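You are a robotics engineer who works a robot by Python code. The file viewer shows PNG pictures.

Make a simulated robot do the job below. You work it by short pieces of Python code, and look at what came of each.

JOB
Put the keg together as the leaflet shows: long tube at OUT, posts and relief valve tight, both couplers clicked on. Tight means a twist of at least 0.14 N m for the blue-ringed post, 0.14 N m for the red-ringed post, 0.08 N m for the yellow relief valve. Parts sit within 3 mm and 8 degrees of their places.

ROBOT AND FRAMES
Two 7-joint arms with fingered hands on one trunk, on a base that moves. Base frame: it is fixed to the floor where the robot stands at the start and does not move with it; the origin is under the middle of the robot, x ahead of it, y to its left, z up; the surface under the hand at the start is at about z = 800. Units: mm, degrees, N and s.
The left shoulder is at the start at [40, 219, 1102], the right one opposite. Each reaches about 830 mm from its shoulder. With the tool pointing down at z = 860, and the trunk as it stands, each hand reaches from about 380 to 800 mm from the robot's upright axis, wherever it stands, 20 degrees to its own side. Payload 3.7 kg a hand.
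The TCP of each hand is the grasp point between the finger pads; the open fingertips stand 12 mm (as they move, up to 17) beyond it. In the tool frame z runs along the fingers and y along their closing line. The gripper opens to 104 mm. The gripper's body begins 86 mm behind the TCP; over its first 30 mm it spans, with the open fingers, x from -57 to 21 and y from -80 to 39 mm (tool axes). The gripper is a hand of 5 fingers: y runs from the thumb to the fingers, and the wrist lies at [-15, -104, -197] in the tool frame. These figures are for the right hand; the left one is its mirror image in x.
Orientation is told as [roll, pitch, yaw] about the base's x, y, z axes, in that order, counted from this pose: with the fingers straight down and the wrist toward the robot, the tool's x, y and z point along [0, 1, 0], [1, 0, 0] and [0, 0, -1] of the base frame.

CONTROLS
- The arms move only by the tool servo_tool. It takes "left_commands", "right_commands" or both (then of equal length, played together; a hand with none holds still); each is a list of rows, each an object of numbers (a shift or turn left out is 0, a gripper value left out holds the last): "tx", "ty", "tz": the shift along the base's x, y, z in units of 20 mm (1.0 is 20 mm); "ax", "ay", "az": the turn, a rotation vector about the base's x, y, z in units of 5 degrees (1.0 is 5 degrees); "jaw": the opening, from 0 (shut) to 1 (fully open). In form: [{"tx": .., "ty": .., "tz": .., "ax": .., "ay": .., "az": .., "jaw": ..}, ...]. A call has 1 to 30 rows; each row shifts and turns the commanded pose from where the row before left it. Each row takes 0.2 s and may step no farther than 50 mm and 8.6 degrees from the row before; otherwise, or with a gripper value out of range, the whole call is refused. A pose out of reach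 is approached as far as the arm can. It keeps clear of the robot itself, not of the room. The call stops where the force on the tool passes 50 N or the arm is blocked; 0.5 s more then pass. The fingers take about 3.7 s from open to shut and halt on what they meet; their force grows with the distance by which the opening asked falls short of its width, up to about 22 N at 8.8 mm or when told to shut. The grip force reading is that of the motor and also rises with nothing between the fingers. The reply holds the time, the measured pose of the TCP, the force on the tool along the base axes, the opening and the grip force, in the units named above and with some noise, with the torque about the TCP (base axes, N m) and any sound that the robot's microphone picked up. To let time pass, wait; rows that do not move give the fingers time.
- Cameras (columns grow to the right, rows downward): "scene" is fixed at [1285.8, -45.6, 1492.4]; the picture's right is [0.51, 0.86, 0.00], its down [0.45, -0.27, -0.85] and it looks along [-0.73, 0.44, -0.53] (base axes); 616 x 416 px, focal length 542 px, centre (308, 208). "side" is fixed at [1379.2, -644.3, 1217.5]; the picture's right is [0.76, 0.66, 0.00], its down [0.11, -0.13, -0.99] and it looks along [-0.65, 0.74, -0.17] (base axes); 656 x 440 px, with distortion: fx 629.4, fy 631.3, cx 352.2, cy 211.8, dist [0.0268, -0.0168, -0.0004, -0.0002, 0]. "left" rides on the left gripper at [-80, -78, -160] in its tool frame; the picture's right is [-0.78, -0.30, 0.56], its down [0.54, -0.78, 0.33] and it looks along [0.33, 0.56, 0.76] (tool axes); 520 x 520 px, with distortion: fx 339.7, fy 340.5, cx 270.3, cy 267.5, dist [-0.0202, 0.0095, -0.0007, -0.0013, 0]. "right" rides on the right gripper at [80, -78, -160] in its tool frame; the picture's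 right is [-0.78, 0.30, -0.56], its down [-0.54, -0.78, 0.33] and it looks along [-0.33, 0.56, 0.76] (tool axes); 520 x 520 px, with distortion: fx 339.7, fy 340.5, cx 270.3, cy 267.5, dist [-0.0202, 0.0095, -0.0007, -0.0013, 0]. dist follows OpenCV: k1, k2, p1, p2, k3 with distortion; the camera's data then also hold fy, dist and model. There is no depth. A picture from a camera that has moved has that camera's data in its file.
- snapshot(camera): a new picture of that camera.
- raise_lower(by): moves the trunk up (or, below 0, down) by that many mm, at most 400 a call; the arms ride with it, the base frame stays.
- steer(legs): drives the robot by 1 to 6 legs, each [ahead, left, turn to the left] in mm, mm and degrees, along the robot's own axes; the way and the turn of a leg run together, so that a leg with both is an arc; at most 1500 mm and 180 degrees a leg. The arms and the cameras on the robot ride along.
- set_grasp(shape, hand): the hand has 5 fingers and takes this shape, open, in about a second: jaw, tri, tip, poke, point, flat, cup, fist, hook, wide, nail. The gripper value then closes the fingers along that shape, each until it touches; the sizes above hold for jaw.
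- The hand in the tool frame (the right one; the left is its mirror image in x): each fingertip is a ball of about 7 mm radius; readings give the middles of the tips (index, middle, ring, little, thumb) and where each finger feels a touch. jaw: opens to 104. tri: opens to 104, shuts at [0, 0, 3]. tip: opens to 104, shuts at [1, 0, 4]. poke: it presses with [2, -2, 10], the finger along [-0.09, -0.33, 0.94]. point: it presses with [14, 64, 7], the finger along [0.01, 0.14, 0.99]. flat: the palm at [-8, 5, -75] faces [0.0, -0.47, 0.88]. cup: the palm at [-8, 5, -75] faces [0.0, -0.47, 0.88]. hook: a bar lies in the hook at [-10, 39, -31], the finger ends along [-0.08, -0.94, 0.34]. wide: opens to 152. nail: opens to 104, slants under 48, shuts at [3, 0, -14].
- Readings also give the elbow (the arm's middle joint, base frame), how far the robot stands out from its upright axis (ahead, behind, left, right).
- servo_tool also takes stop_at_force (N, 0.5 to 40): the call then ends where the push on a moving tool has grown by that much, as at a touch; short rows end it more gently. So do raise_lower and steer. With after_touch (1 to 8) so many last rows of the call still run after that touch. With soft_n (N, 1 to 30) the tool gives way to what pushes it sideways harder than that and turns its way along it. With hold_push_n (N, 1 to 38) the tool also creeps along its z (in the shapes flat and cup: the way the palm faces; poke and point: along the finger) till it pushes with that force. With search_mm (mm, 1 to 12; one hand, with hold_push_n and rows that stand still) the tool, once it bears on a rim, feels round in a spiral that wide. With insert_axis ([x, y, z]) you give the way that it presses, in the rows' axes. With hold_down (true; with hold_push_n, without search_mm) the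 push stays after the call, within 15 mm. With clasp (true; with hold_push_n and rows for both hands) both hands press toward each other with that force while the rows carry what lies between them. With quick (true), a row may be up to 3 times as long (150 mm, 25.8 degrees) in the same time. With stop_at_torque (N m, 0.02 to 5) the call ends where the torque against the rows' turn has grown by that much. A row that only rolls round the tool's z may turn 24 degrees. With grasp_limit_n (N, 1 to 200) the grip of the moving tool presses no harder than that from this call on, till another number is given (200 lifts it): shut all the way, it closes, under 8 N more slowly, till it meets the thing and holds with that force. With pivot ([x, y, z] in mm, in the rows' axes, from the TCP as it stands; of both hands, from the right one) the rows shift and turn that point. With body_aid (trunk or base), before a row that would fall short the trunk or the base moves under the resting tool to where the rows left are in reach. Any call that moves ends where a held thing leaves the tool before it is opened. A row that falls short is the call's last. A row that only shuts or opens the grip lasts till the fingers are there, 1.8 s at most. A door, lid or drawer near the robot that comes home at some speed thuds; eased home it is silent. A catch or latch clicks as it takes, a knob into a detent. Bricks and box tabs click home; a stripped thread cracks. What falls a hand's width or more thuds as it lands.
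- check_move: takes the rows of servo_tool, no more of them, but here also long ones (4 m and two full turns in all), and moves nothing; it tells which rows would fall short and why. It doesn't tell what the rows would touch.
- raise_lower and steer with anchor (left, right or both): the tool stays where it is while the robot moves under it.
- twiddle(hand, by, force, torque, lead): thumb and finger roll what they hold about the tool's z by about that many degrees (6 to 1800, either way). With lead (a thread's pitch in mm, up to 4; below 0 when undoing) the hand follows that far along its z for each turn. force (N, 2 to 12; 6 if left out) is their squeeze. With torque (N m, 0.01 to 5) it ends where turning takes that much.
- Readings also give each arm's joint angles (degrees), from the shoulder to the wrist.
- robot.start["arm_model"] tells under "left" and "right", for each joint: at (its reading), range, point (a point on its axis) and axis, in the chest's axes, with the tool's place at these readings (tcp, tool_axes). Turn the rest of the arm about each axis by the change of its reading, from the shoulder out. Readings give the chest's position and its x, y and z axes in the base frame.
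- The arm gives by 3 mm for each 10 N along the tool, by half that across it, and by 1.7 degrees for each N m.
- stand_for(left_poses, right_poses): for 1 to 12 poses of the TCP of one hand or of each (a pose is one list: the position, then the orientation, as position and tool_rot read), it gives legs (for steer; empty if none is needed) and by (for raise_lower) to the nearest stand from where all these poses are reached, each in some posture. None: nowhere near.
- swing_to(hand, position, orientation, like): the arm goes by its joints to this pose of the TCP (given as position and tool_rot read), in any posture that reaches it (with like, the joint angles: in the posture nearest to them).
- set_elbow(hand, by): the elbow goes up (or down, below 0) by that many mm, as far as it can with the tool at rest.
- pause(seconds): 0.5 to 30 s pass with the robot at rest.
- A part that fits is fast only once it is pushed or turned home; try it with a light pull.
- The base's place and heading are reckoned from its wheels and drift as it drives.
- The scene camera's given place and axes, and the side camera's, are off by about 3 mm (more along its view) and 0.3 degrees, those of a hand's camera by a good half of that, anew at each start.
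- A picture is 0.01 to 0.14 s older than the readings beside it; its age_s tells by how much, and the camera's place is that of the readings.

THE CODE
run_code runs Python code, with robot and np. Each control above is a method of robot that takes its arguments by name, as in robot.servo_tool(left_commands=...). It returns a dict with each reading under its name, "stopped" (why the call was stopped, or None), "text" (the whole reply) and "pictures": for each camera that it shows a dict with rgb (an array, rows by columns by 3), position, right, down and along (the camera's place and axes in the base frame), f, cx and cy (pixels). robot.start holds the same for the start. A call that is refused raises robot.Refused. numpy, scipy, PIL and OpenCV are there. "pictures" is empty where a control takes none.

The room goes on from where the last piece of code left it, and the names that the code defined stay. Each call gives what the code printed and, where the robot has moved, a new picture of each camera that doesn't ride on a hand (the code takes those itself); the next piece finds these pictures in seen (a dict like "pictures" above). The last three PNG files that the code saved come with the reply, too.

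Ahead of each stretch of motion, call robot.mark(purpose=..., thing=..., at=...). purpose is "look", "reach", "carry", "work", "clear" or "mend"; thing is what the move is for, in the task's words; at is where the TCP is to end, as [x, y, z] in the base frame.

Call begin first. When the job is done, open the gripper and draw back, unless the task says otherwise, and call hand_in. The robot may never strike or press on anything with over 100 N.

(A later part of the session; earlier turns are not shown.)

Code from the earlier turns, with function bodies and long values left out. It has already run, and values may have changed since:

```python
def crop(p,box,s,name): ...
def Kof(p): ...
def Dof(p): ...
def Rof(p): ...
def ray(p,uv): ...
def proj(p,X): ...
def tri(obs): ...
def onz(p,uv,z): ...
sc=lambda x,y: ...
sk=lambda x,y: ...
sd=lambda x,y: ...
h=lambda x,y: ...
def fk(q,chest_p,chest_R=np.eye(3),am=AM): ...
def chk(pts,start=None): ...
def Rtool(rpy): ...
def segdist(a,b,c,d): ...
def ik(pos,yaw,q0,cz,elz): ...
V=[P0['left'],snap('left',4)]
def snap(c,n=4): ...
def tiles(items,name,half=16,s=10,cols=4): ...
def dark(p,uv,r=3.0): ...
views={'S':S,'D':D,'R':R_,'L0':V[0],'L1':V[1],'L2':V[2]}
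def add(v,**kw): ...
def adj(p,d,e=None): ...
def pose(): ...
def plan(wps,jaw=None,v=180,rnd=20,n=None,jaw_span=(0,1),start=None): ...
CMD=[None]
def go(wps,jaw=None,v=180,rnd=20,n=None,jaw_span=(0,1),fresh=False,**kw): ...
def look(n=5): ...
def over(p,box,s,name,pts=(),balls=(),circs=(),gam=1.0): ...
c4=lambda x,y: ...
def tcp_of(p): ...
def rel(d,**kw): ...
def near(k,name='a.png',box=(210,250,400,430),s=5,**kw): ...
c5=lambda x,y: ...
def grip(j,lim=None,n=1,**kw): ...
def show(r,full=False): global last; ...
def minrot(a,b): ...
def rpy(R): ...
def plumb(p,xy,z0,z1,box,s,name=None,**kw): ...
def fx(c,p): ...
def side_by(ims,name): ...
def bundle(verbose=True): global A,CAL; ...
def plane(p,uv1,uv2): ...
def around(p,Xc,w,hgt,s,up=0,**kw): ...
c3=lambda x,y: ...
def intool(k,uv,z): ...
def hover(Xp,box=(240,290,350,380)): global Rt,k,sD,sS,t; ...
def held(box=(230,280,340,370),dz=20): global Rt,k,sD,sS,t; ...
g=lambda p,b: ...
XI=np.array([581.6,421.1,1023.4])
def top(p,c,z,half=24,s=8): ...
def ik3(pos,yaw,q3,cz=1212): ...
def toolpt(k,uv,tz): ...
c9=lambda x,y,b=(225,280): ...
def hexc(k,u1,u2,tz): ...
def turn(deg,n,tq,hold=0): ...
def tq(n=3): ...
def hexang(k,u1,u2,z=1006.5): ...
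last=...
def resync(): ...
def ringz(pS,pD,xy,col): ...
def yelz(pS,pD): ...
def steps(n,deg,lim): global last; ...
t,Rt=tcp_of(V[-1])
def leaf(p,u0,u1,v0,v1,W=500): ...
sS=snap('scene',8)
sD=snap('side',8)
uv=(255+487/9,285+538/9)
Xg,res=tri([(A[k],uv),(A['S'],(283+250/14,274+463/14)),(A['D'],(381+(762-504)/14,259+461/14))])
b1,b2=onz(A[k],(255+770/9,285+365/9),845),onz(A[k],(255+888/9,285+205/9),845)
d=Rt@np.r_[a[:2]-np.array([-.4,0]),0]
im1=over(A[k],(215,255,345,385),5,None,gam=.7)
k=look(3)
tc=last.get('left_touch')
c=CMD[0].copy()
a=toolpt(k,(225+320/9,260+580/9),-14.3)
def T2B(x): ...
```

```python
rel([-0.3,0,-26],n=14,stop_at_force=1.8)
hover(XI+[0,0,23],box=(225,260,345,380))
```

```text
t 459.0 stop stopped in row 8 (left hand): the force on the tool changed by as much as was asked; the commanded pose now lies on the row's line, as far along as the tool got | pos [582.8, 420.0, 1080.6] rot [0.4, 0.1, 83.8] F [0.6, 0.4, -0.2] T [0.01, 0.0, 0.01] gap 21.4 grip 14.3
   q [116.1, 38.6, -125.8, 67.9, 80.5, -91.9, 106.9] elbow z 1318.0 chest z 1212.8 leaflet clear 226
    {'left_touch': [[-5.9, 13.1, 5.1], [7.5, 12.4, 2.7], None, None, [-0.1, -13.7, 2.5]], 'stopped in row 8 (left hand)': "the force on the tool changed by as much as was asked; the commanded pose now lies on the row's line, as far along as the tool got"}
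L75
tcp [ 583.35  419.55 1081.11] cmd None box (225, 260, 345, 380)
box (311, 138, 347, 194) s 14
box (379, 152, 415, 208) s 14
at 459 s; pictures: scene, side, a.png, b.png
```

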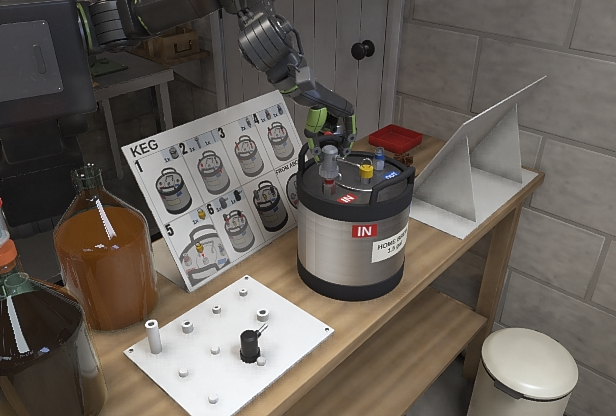

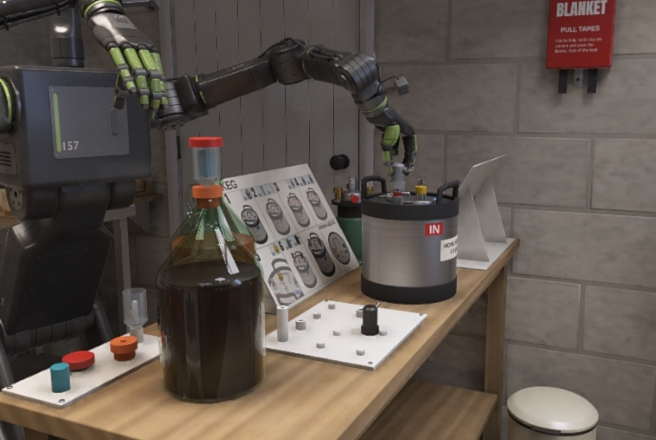

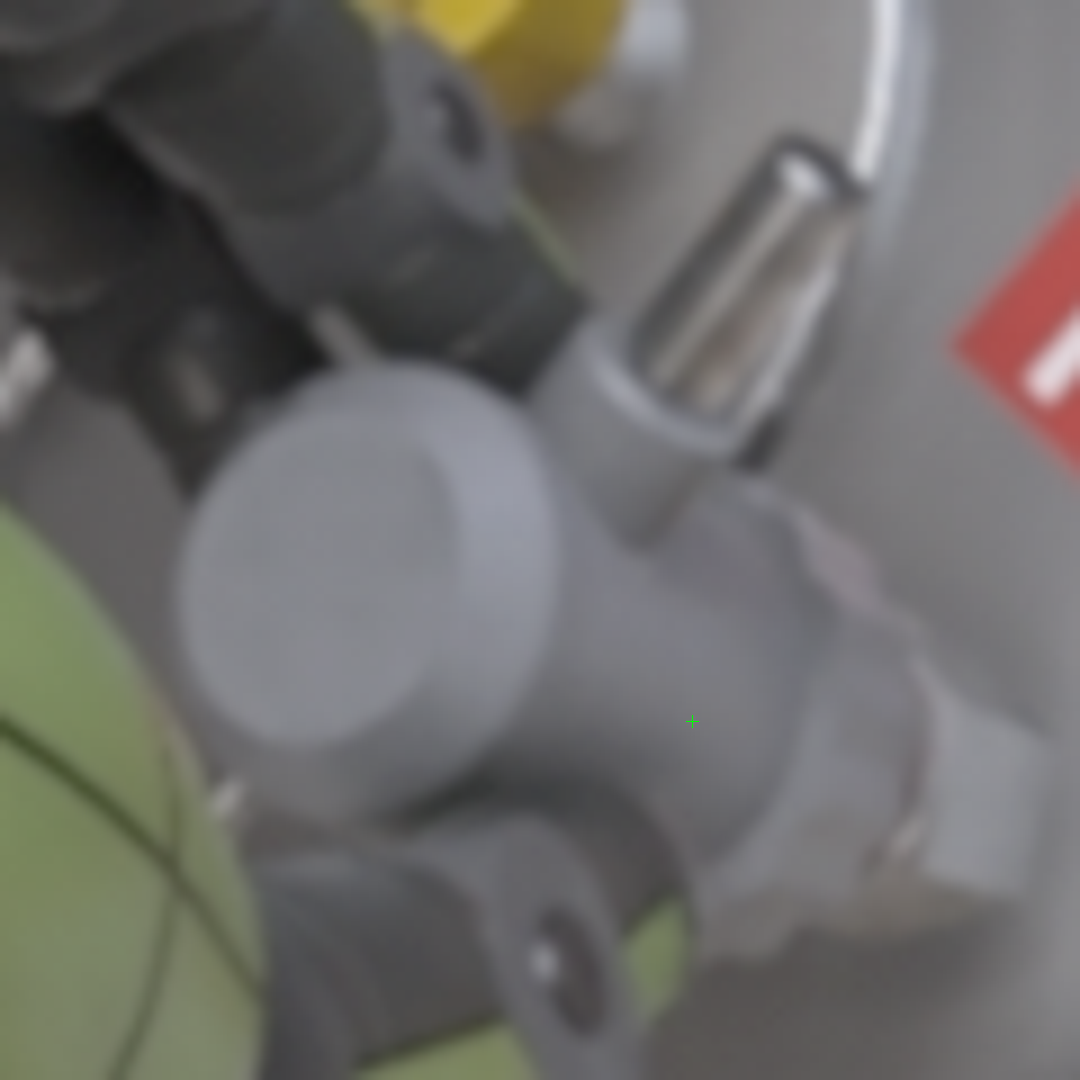

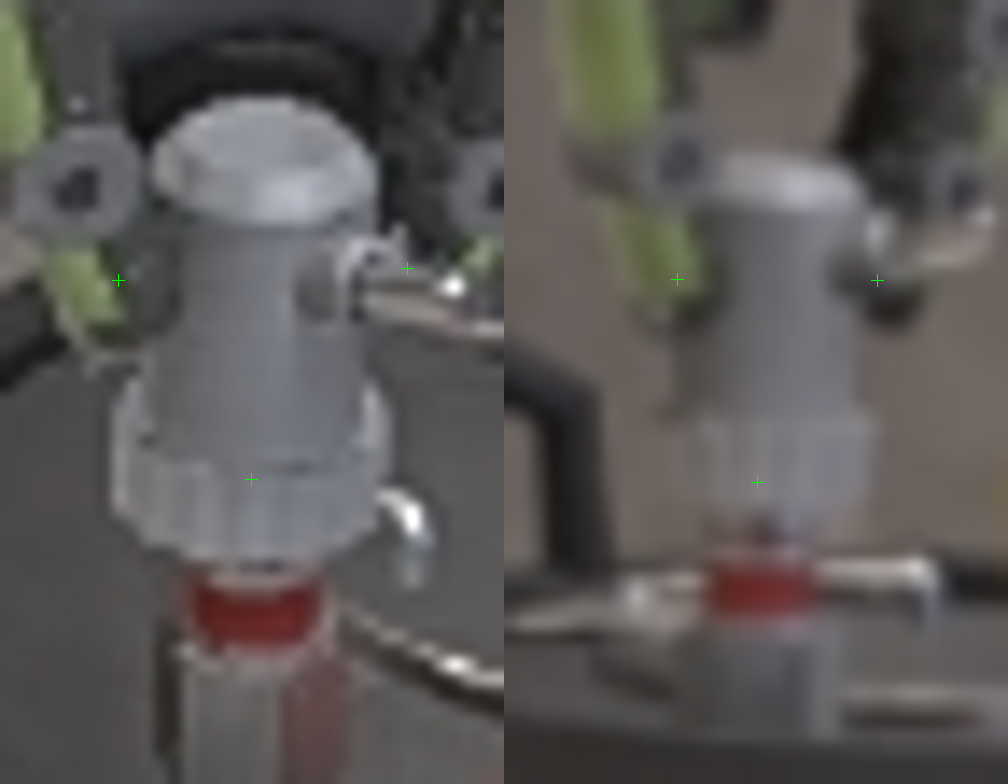

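```python
r=robot.servo_tool(left_commands=[dict(tx=-0.25/20,ty=-0.05/20,tz=-1.0/20)]*3+[dict(tz=-1.3/20)]*11,stop_at_force=3.5);show(r)
hover(XI+[0,0,23],box=(225,260,345,380))
```

```text
t 462.1 stop None | pos [581.8, 421.8, 1064.5] rot [0.4, 0.1, 83.8] F [-0.9, 1.5, 1.4] T [0.03, -0.06, 0.01] gap 21.4 grip 14.2
   q [114.5, 39.3, -125.8, 69.2, 79.5, -90.8, 108.5] elbow z 1308.8 chest z 1212.8 leaflet clear 221
    {'left_touch': [[-5.3, 12.9, 3.6], [7.3, 12.7, 3.1], None, None, [0.8, -13.3, 2.9]]}
L76
tcp [ 582.57  420.94 1062.94] cmd None box (225, 260, 345, 380)
box (311, 138, 347, 194) s 14
box (379, 152, 415, 208) s 14
at 462 s; pictures: scene, side, a.png, b.png
```

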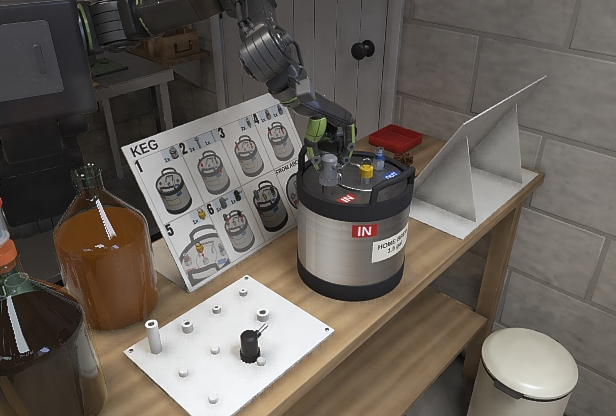

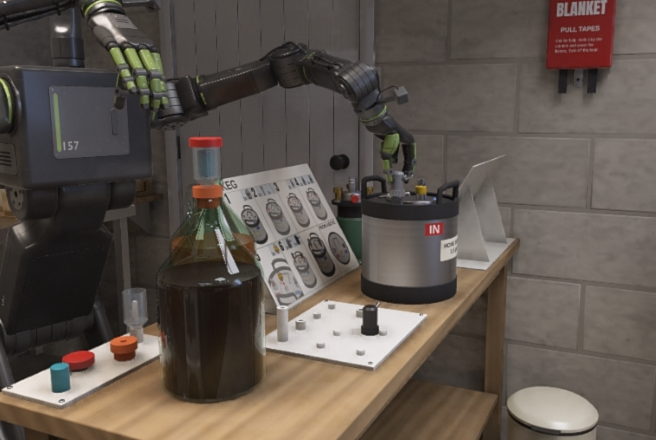

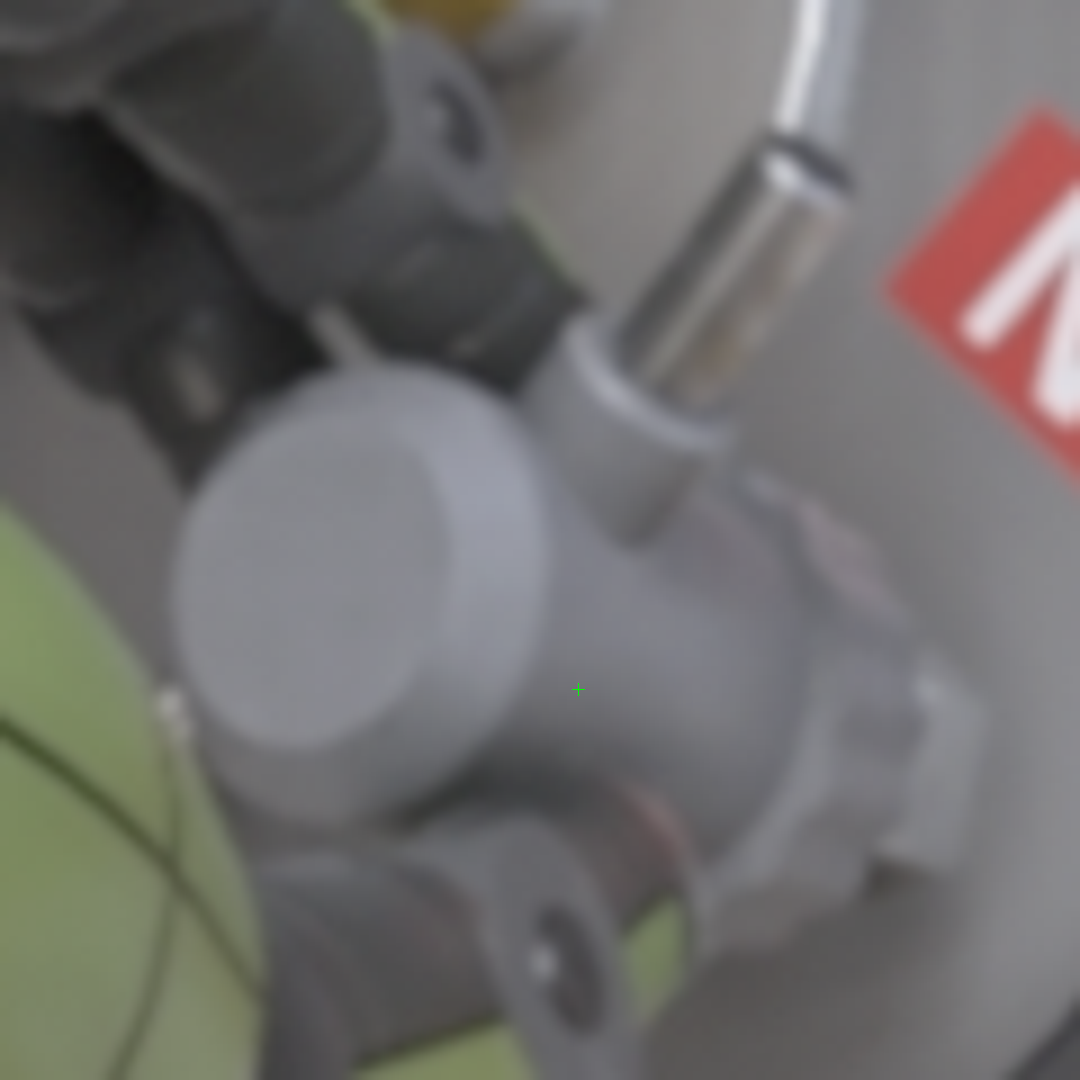

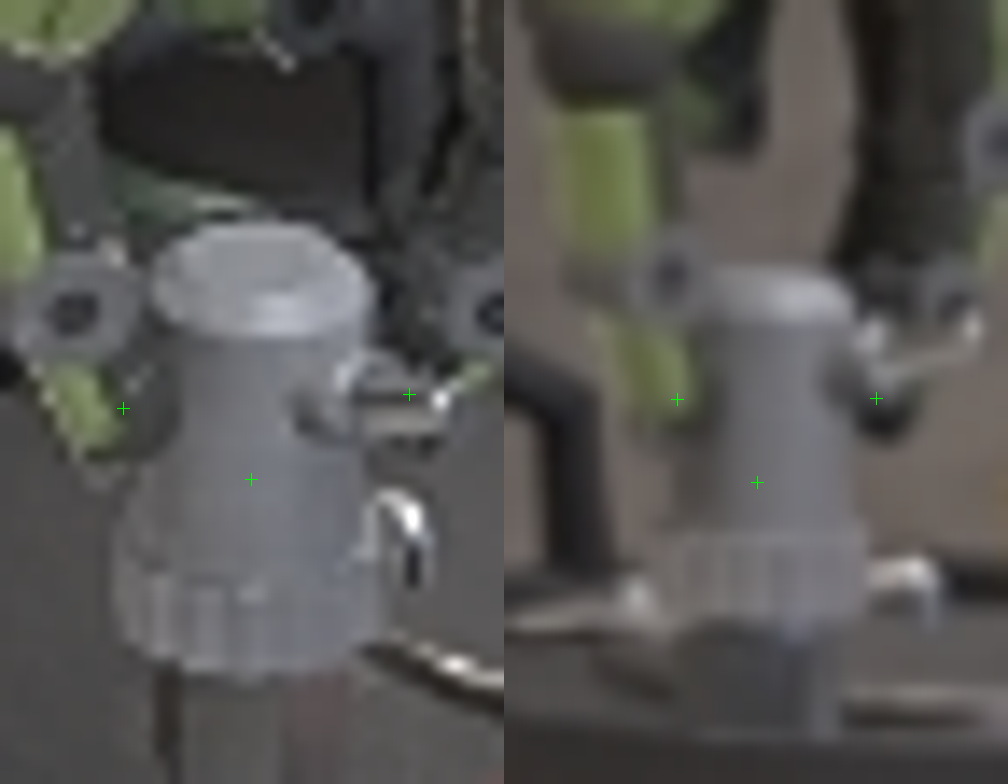

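```python
def barb(k,u1,u2,z):
    p=adj(views[k],CAL['L']);b1,b2=onz(p,u1,z),onz(p,u2,z);return np.degrees(np.arctan2(*(b2-b1)[1::-1]))
print(barb(k,(225+672/9,260+375/9),(225+806/9,260+172/9),1064))
robot.mark(purpose='reach',thing='grey coupler',at=[582,421.3,1064])
grip(0.44,n=1)
resync();c=CMD[0].copy();xy=(582.4,421.4)
go([(*xy,1090,84),(*xy,1090,-50),(*xy,1065,-50)],n=26,rnd=12)
hover(XI+[0,0,55],box=(215,260,345,400))
```

```text
21.472171953160547
t 463.6 stop None | pos [581.9, 419.5, 1063.5] rot [0.4, 0.2, 83.8] F [-0.3, -0.3, 0.1] T [-0.04, -0.02, 0.0] gap 46.3 grip 0.0
   q [114.4, 39.2, -125.7, 68.9, 79.6, -90.7, 108.4] elbow z 1308.8 chest z 1212.8 leaflet clear 221
    {'left_mean force': [-0.18, 0.5, 0.56]}
   tips [[-7.7, 30.8, 4.0], [7.3, 30.1, 2.3], [-0.1, -30.2, 3.3]]
cmd [ 582.56  420.23 1064.15    0.      0.     83.8 ]
t 469.3 stop None | pos [581.9, 421.8, 1064.8] rot [0.1, 0.0, -49.9] F [0.5, 0.0, 0.3] T [0.01, -0.01, -0.03] gap 46.3 grip 0.1
   q [100.1, 55.7, -98.4, 52.3, 125.0, -71.9, -57.8] elbow z 1243.1 chest z 1212.9 leaflet clear 177
L77
tcp [ 582.47  420.52 1065.33] cmd [ 582.4  421.4 1065.     0.     0.   -50. ] box (215, 260, 345, 400)
box (311, 122, 347, 178) s 14
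box (379, 137, 415, 193) s 14
at 469 s; pictures: scene, side, a.png, b.png
```

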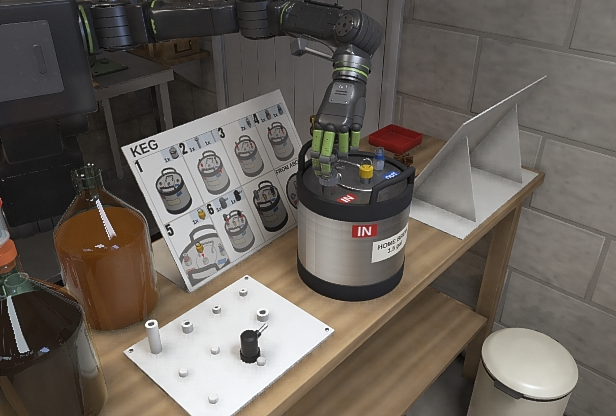

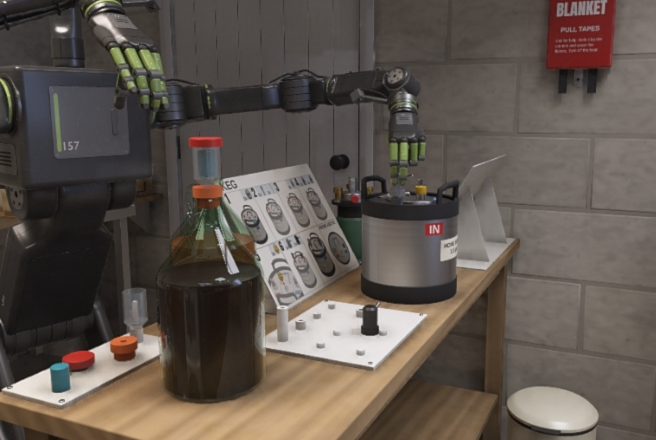

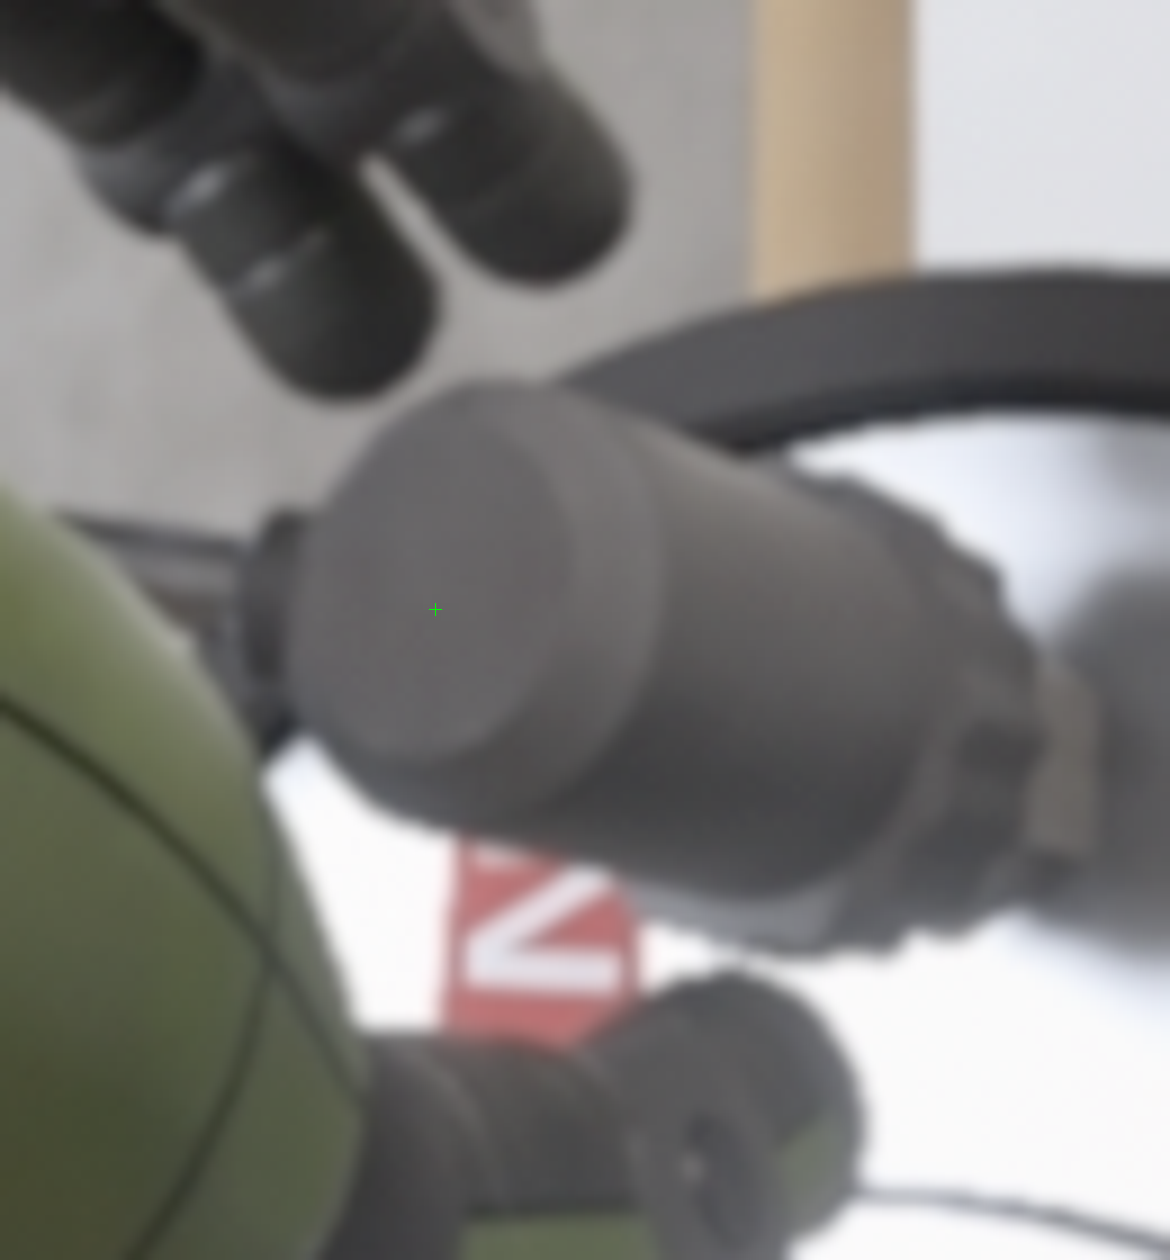

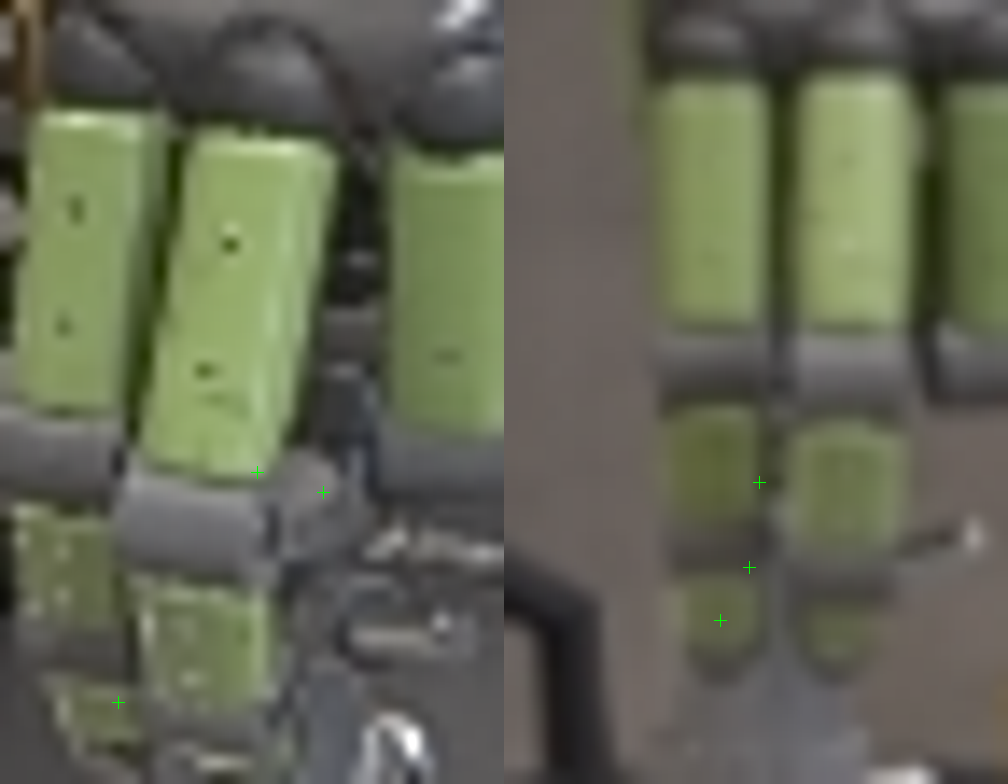

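```python
robot.mark(purpose='work',thing='grey coupler',at=[582.4,421.4,1061])
grip(0.0,12,n=3)
go([(582.4,421.4,1065,34)],n=16,stop_at_torque=0.12)
hover(XI+[0,0,45],box=(215,260,345,400))
side_by([around(fx('S',sS),XI+[0,20,40],35,25,10,gam=.8),around(fx('D',sD),XI+[0,20,40],30,25,10,gam=.8)],'b.png')
```

```text
t 471.4 stop None | pos [582.0, 421.8, 1064.6] rot [0.0, 0.1, -50.0] F [-0.6, 0.2, -0.4] T [0.02, 0.02, 0.0] gap 19.5 grip 12.2
   q [100.1, 55.6, -98.4, 52.1, 125.0, -72.0, -57.9] elbow z 1244.6 chest z 1212.9 leaflet clear 177
    {'left_mean force': [-0.4, 0.24, -0.06], 'left_touch': [[-7.7, 11.3, 4.2], [8.6, 12.0, 1.8], None, None, [0.7, -14.2, 3.3]]}
   tips [[-8.9, 16.0, 4.2], [8.5, 16.8, 4.2], [-0.1, -18.6, 3.2]]
t 475.2 stop None | pos [581.9, 421.8, 1064.6] rot [0.3, 0.2, 34.3] F [-1.2, 0.9, 1.9] T [0.03, 0.05, 0.02] gap 19.5 grip 12.5
   q [118.3, 56.6, -122.4, 86.0, 71.5, -66.1, 67.7] elbow z 1295.1 chest z 1212.6 leaflet clear 220
    {'left_touch': [[-7.5, 11.4, 4.0], [8.3, 12.0, 2.3], None, None, [0.2, -14.0, 3.5]]}
L78
tcp [ 581.8   421.65 1062.75] cmd [ 582.4  421.4 1065.     0.     0.    34. ] box (215, 260, 345, 400)
box (311, 127, 347, 183) s 14
box (379, 142, 415, 198) s 14
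box (304, 136, 374, 186) s 10
box (373, 153, 433, 203) s 10
at 475 s; pictures: scene, side, a.png, b.png
```

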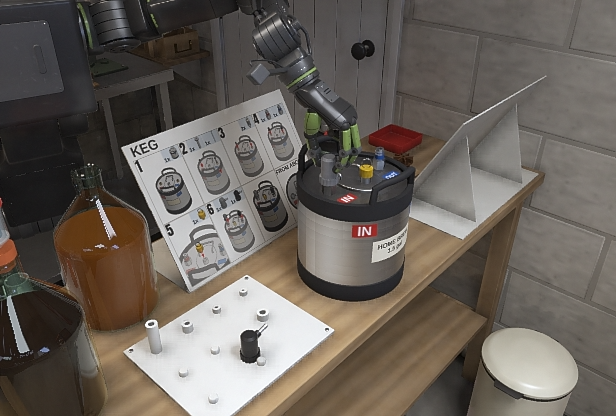

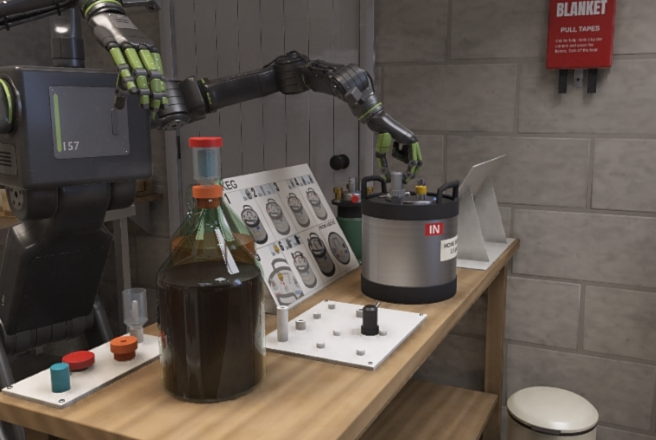

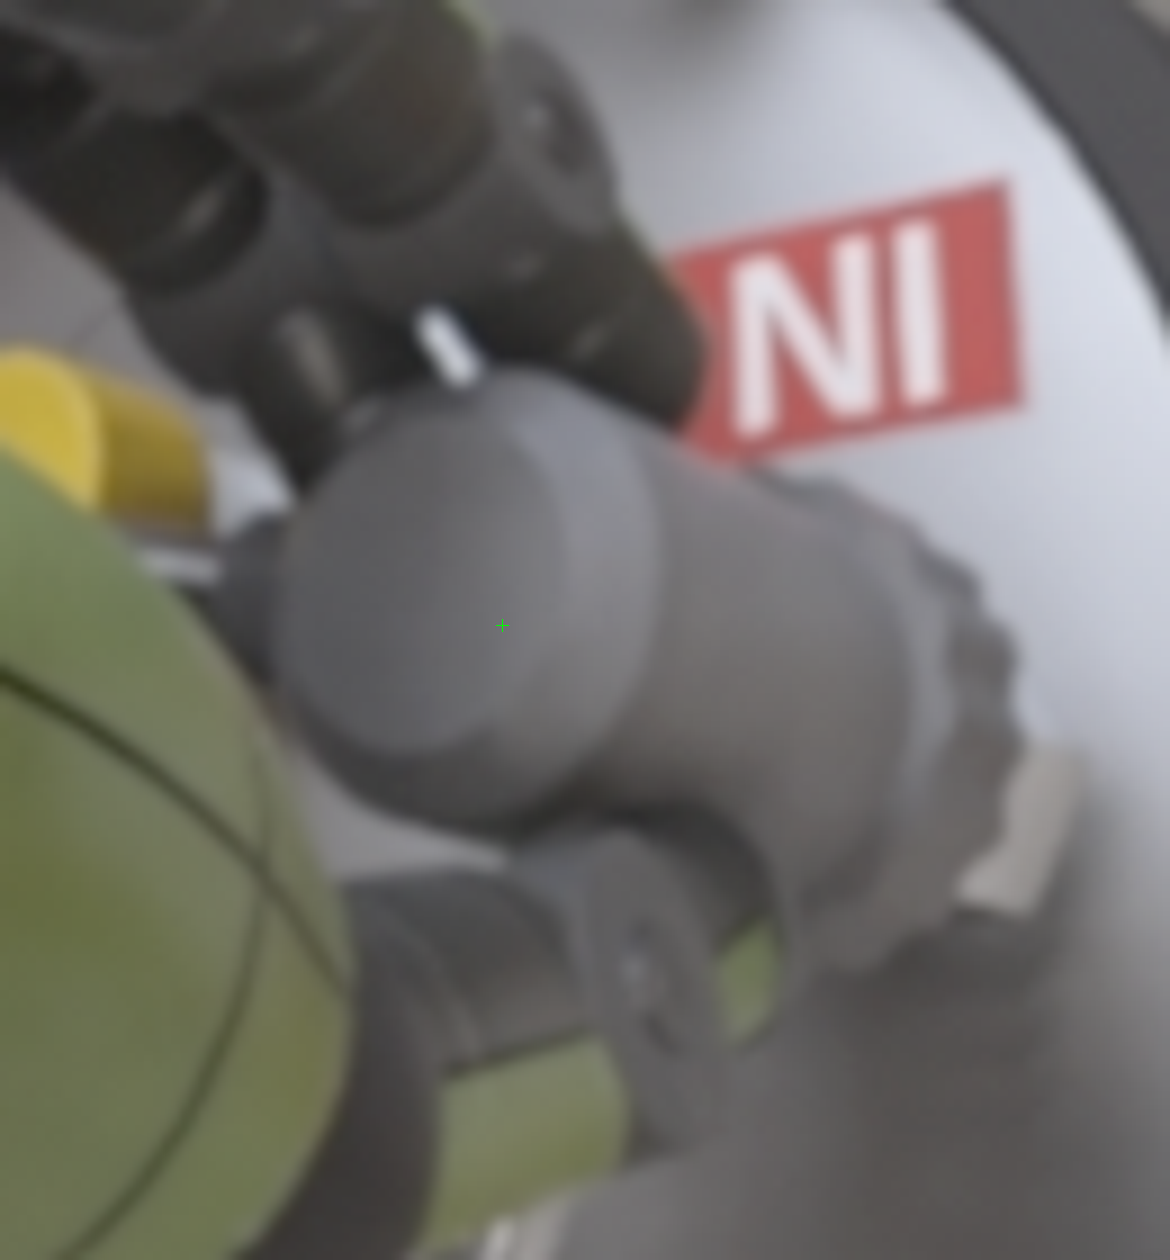

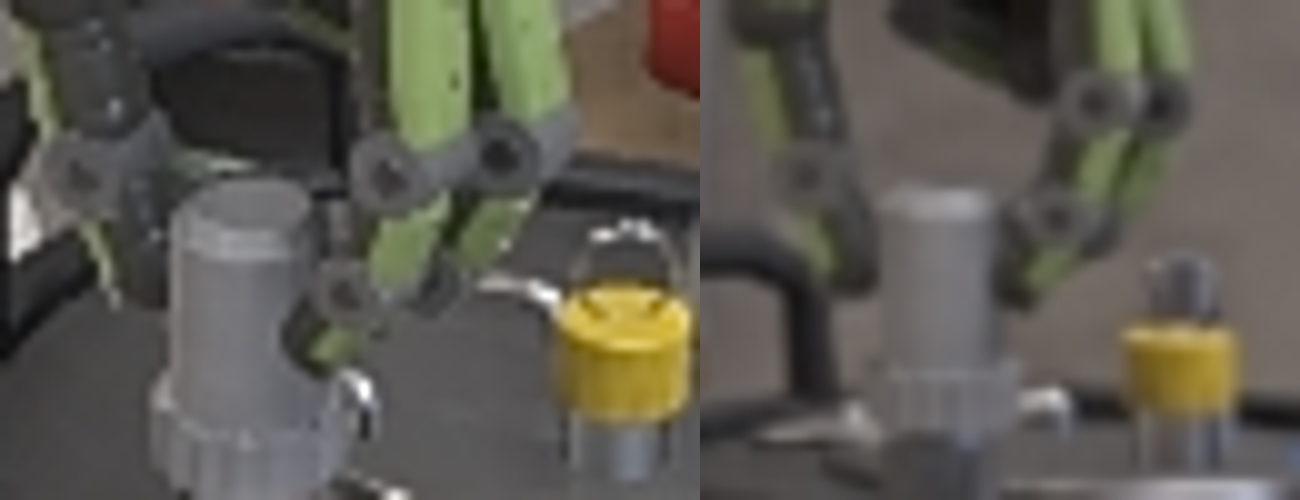

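```python
robot.mark(purpose='work',thing='grey coupler',at=[582.4,421.4,1061])
r=grip(0,22,n=2)
r=rel([0,0,-6],n=8,stop_at_force=20)
print([l for l in r['text'].split('\n') if not l.startswith(('right','left_','chest','trunk','stands','robot x','left joints'))])
```

```text
t 475.7 stop None | pos [582.1, 421.6, 1064.4] rot [0.3, 0.2, 34.3] F [0.3, 0.4, 0.8] T [-0.03, 0.0, 0.0] gap 19.1 grip 22.6
   q [118.2, 56.5, -122.3, 85.9, 71.6, -66.1, 67.6] elbow z 1293.5 chest z 1212.6 leaflet clear 220
    {'left_mean force': [-1.02, 0.53, 0.59], 'left_touch': [[-6.8, 12.4, 3.8], [8.7, 12.2, 2.1], None, None, [-0.3, -14.1, 3.1]]}
   tips [[-8.0, 14.6, 4.4], [8.7, 16.6, 3.1], [-0.4, -19.2, 3.3]]
t 477.5 stop None | pos [580.5, 423.3, 1060.9] rot [0.2, 0.0, 34.2] F [-2.7, 1.7, 6.2] T [-0.03, 0.0, 0.02] gap 18.2 grip 21.7
   q [117.8, 56.7, -122.3, 86.0, 71.1, -65.7, 67.9] elbow z 1291.2 chest z 1212.3 leaflet clear 218
    {'left_touch': [[-6.6, 12.0, 4.4], [9.0, 11.0, 2.3], None, None, [-0.6, -13.3, 3.1]], 'heard': 'snap'}
['time_s: 477.5', 'heard: snap']
at 478 s; pictures: scene, side
```

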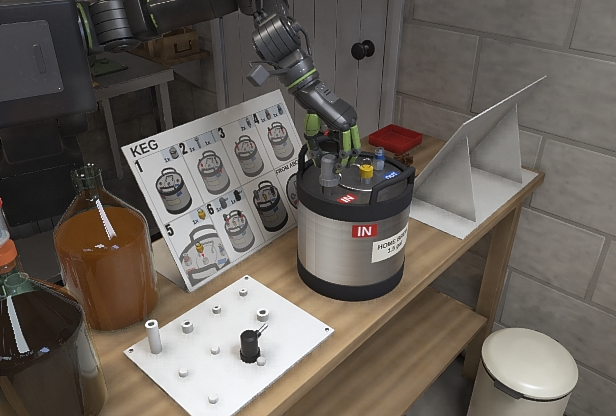

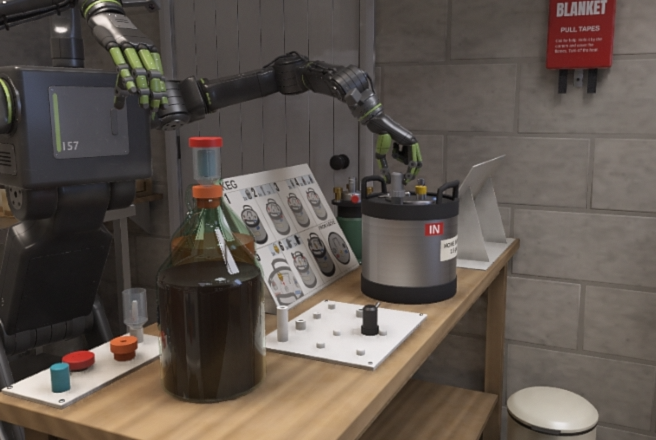

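```python
robot.mark(purpose='work',thing='grey coupler',at=[581.6,422.2,1062.5])
r=rel([-0.8,0.8,3.4],n=5)
r=robot.pause(seconds=0.5);show(r)
hover(np.array([581.6,421.1,1023.4]))
```

```text
t 478.7 stop None | pos [580.2, 423.6, 1061.1] rot [0.4, 0.2, 34.2] F [1.4, 2.2, 1.9] T [-0.03, -0.03, 0.03] gap 17.8 grip 21.8
   q [117.9, 56.8, -122.2, 86.2, 71.2, -66.0, 67.8] elbow z 1291.0 chest z 1211.6 leaflet clear 218
    {'left_touch': [[-6.8, 12.1, 4.5], [9.3, 11.3, 1.6], None, None, [-0.6, -14.3, 2.8]]}
t 479.2 stop None | pos [580.2, 423.5, 1061.1] rot [0.4, 0.2, 34.2] F [0.7, 2.2, 1.1] T [-0.03, 0.0, 0.03] gap 17.9 grip 22.0
   q [117.9, 56.9, -122.2, 86.2, 71.2, -66.1, 67.8] elbow z 1291.0 chest z 1211.6 leaflet clear 218
    {'left_mean force': [0.35, 1.69, 1.73], 'left_touch': [[-6.3, 11.6, 3.8], [8.4, 12.5, 2.4], None, None, [-0.3, -13.6, 3.1]]}
L79
tcp [ 581.51  423.32 1061.38] cmd [ 581.6  422.2 1062.4    0.     0.    34. ] box (240, 290, 350, 380)
box (311, 150, 347, 206) s 14
box (379, 163, 415, 219) s 14
at 479 s; pictures: scene, side, a.png, b.png
```

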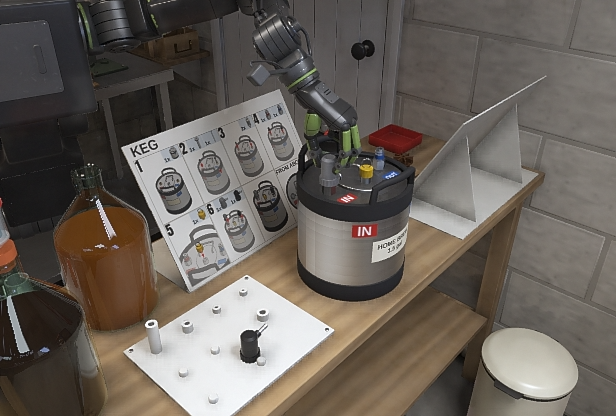

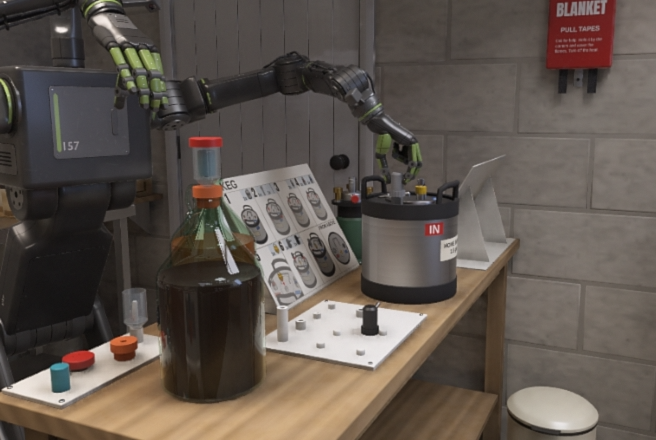

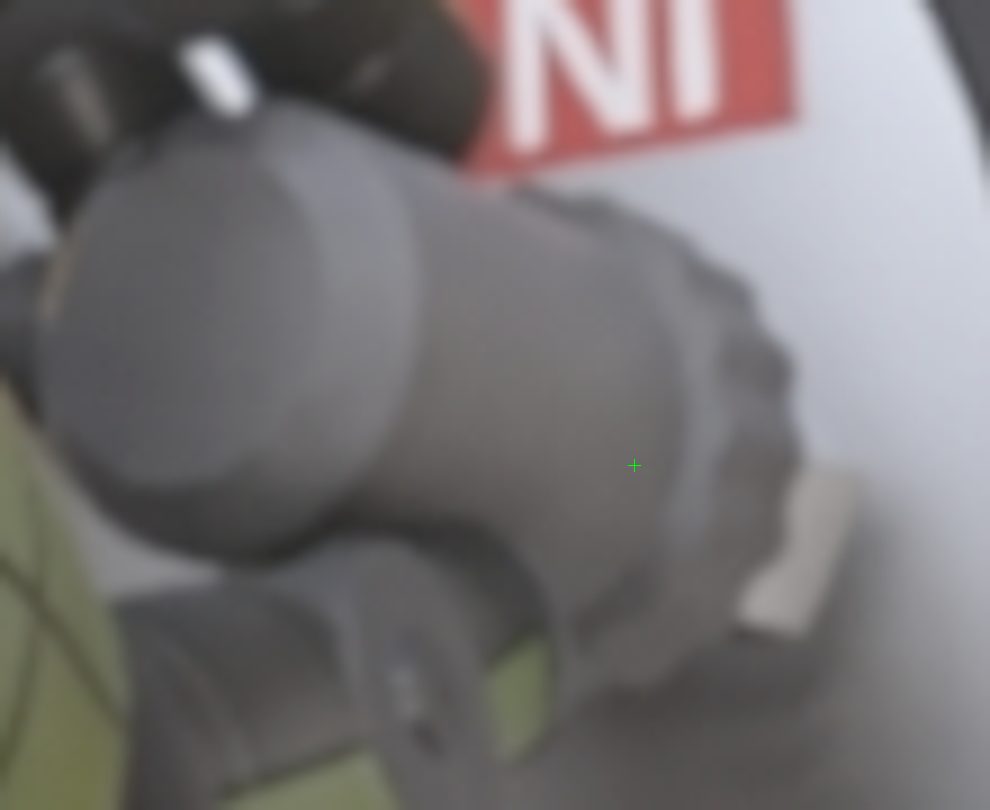

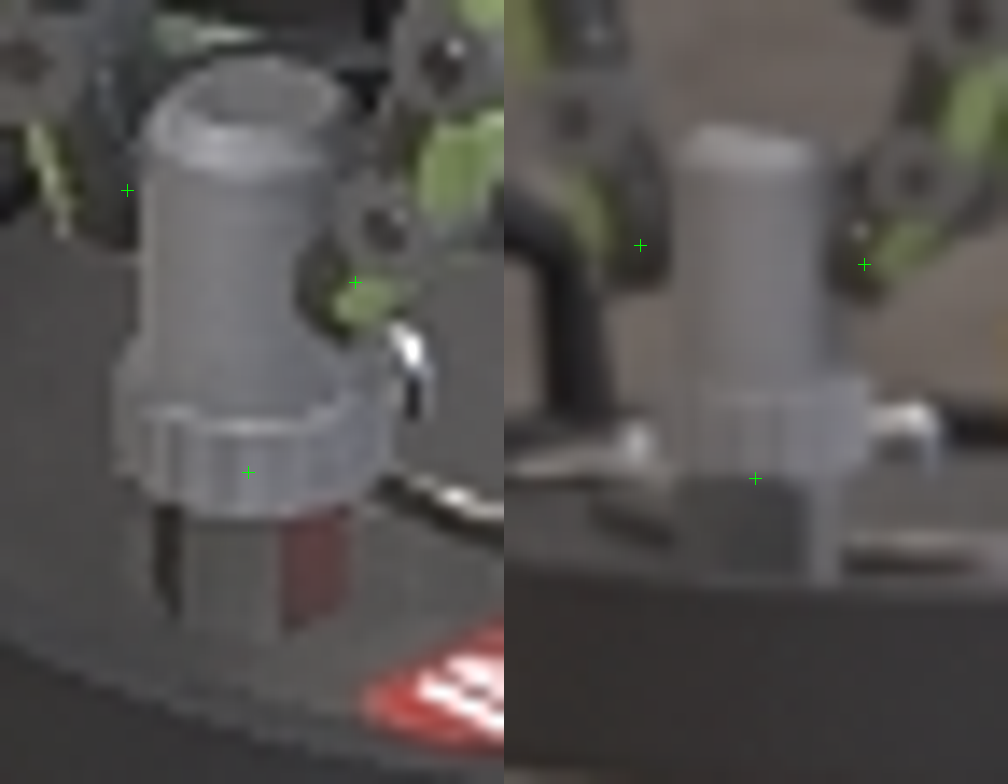

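```python
r=rel([0,0.6,2.2],n=5)
r=robot.pause(seconds=0.5);show(r)
sD=snap('side',4);sS=snap('scene',4)
Xp=np.array([581.6,421.1,1023.4]);Xb=np.array([686,204,858.6])
side_by([around(fx('S',sS),Xp,18,22,14,up=12,gam=.8,pts=[Xp]),around(fx('D',sD),Xp,18,22,14,up=12,gam=.8,pts=[Xp])],'a.png')
side_by([around(fx('S',sS),Xb,22,30,12,up=-8,gam=.6,pts=[Xb]),around(fx('D',sD),Xb,22,30,12,up=-8,gam=.6,pts=[Xb])],'b.png')
```

```text
t 480.8 stop None | pos [582.6, 423.3, 1063.4] rot [0.4, 0.3, 34.2] F [1.0, -2.6, -0.8] T [-0.04, -0.03, 0.0] gap 17.5 grip 21.8
   q [118.0, 57.0, -122.1, 86.2, 71.3, -66.1, 67.4] elbow z 1293.2 chest z 1212.2 leaflet clear 218
    {'left_touch': [[-8.0, 11.3, 4.0], [9.7, 11.9, 1.7], None, None, [-0.6, -14.3, 2.8]]}
t 481.3 stop None | pos [582.7, 423.5, 1063.5] rot [0.4, 0.3, 34.2] F [-0.2, -2.7, -0.1] T [-0.03, 0.04, -0.04] gap 17.2 grip 21.5
   q [118.0, 57.1, -122.0, 86.2, 71.3, -66.2, 67.4] elbow z 1293.2 chest z 1212.2 leaflet clear 218
    {'left_mean force': [0.2, -2.0, 0.16], 'left_touch': [[-8.5, 10.9, 3.2], [9.7, 11.7, 1.6], None, None, [0.3, -13.6, 3.6]]}
box (311, 150, 347, 206) s 14
box (379, 163, 415, 219) s 14
box (227, 312, 271, 364) s 12
box (348, 284, 392, 336) s 12
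at 481 s; pictures: scene, side, a.png, b.png
```

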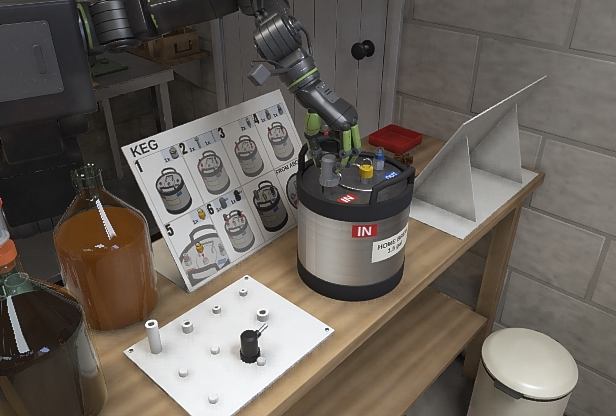

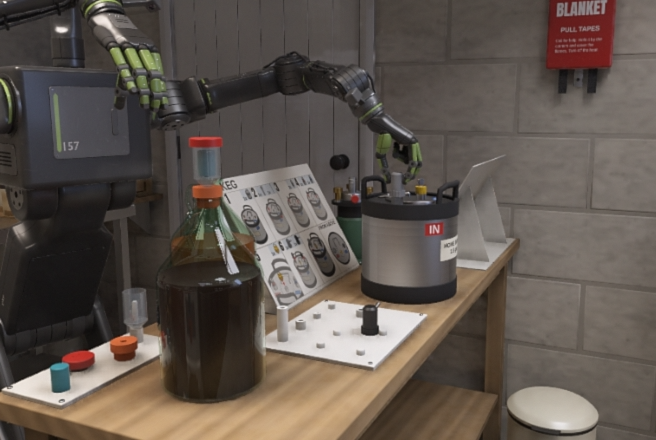

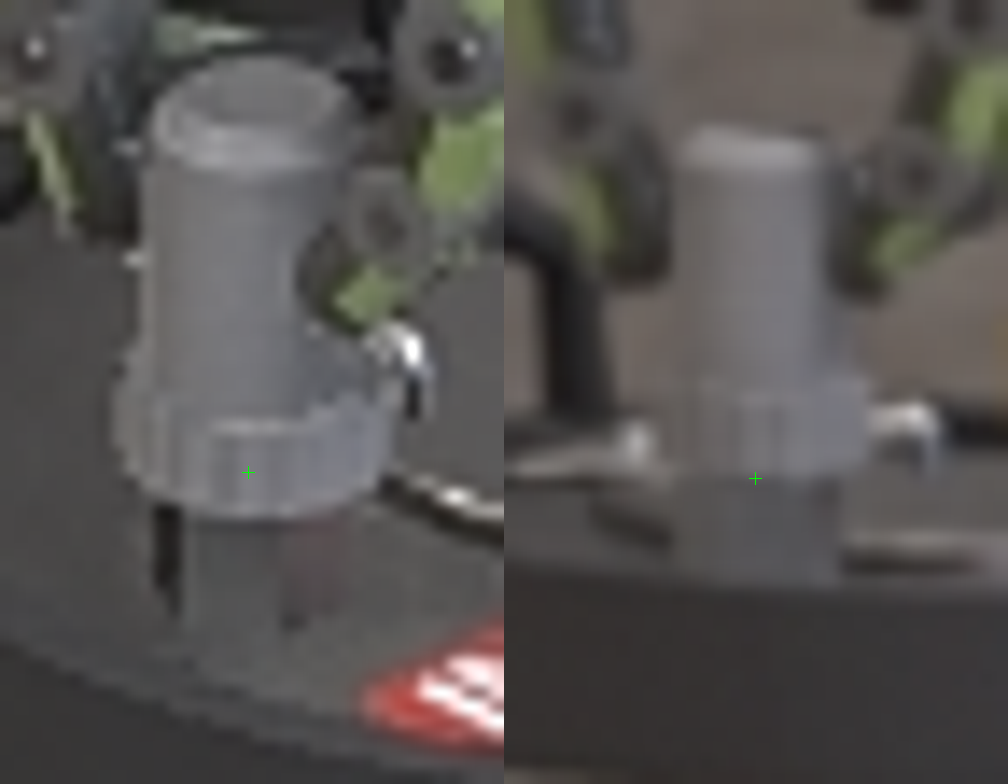

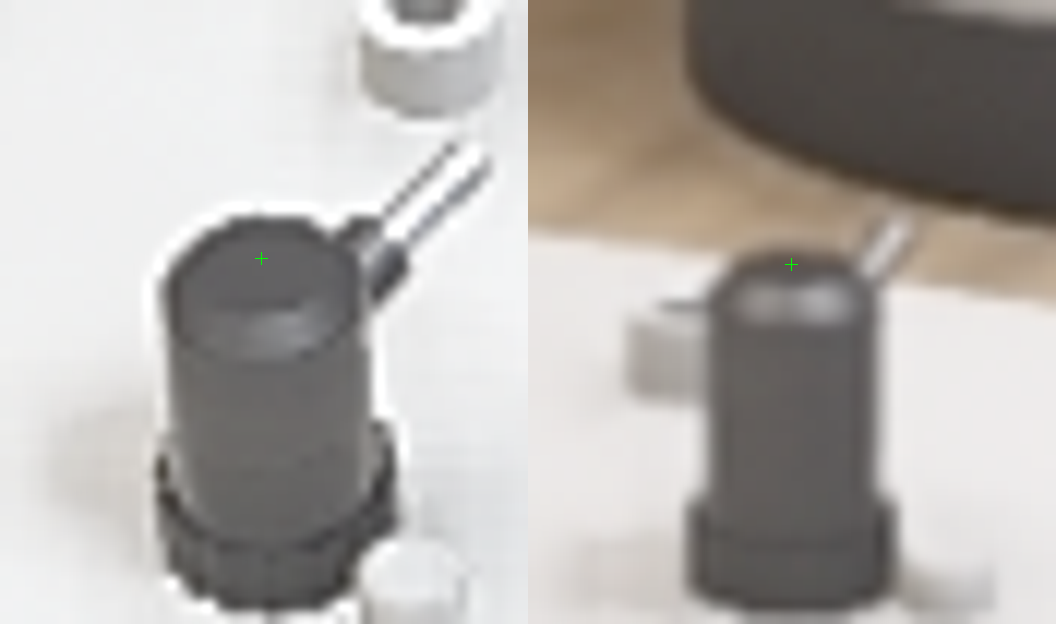

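```python
r=rel([0,0,4],n=6,stop_at_force=3.5)
r=robot.pause(seconds=0.5);show(r)
sD=snap('side',4);sS=snap('scene',4)
side_by([around(fx('S',sS),Xp,18,22,14,up=12,gam=.8,pts=[Xp]),around(fx('D',sD),Xp,18,22,14,up=12,gam=.8,pts=[Xp])],'a.png')
```

```text
t 483.1 stop stopped in row 6 (left hand): the force on the tool changed by as much as was asked; the commanded pose now lies on the row's line, as far along as the tool got | pos [582.8, 423.5, 1063.7] rot [0.3, 0.1, 34.1] F [0.0, -0.5, -0.2] T [-0.03, -0.01, 0.0] gap 16.7 grip 21.7
   q [117.9, 57.2, -121.8, 86.4, 71.0, -66.2, 67.6] elbow z 1292.3 chest z 1212.3 leaflet clear 218
    {'left_touch': [[-7.1, 11.7, 3.8], [7.3, 12.8, 3.6], None, None, [-0.8, -14.8, 3.7]], 'stopped in row 6 (left hand)': "the force on the tool changed by as much as was asked; the commanded pose now lies on the row's line, as far along as the tool got"}
t 483.6 stop None | pos [582.7, 423.5, 1063.6] rot [0.3, 0.1, 34.1] F [1.5, -1.3, 0.5] T [-0.03, -0.02, -0.03] gap 16.7 grip 22.2
   q [117.9, 57.2, -121.8, 86.4, 71.0, -66.2, 67.6] elbow z 1290.7 chest z 1212.2 leaflet clear 218
    {'left_mean force': [1.16, -1.0, 0.0], 'left_touch': [[-6.9, 12.3, 4.1], [7.1, 12.2, 3.9], None, None, [0.1, -14.4, 3.6]]}
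box (311, 150, 347, 206) s 14
box (379, 163, 415, 219) s 14
at 484 s; pictures: scene, side, a.png
```

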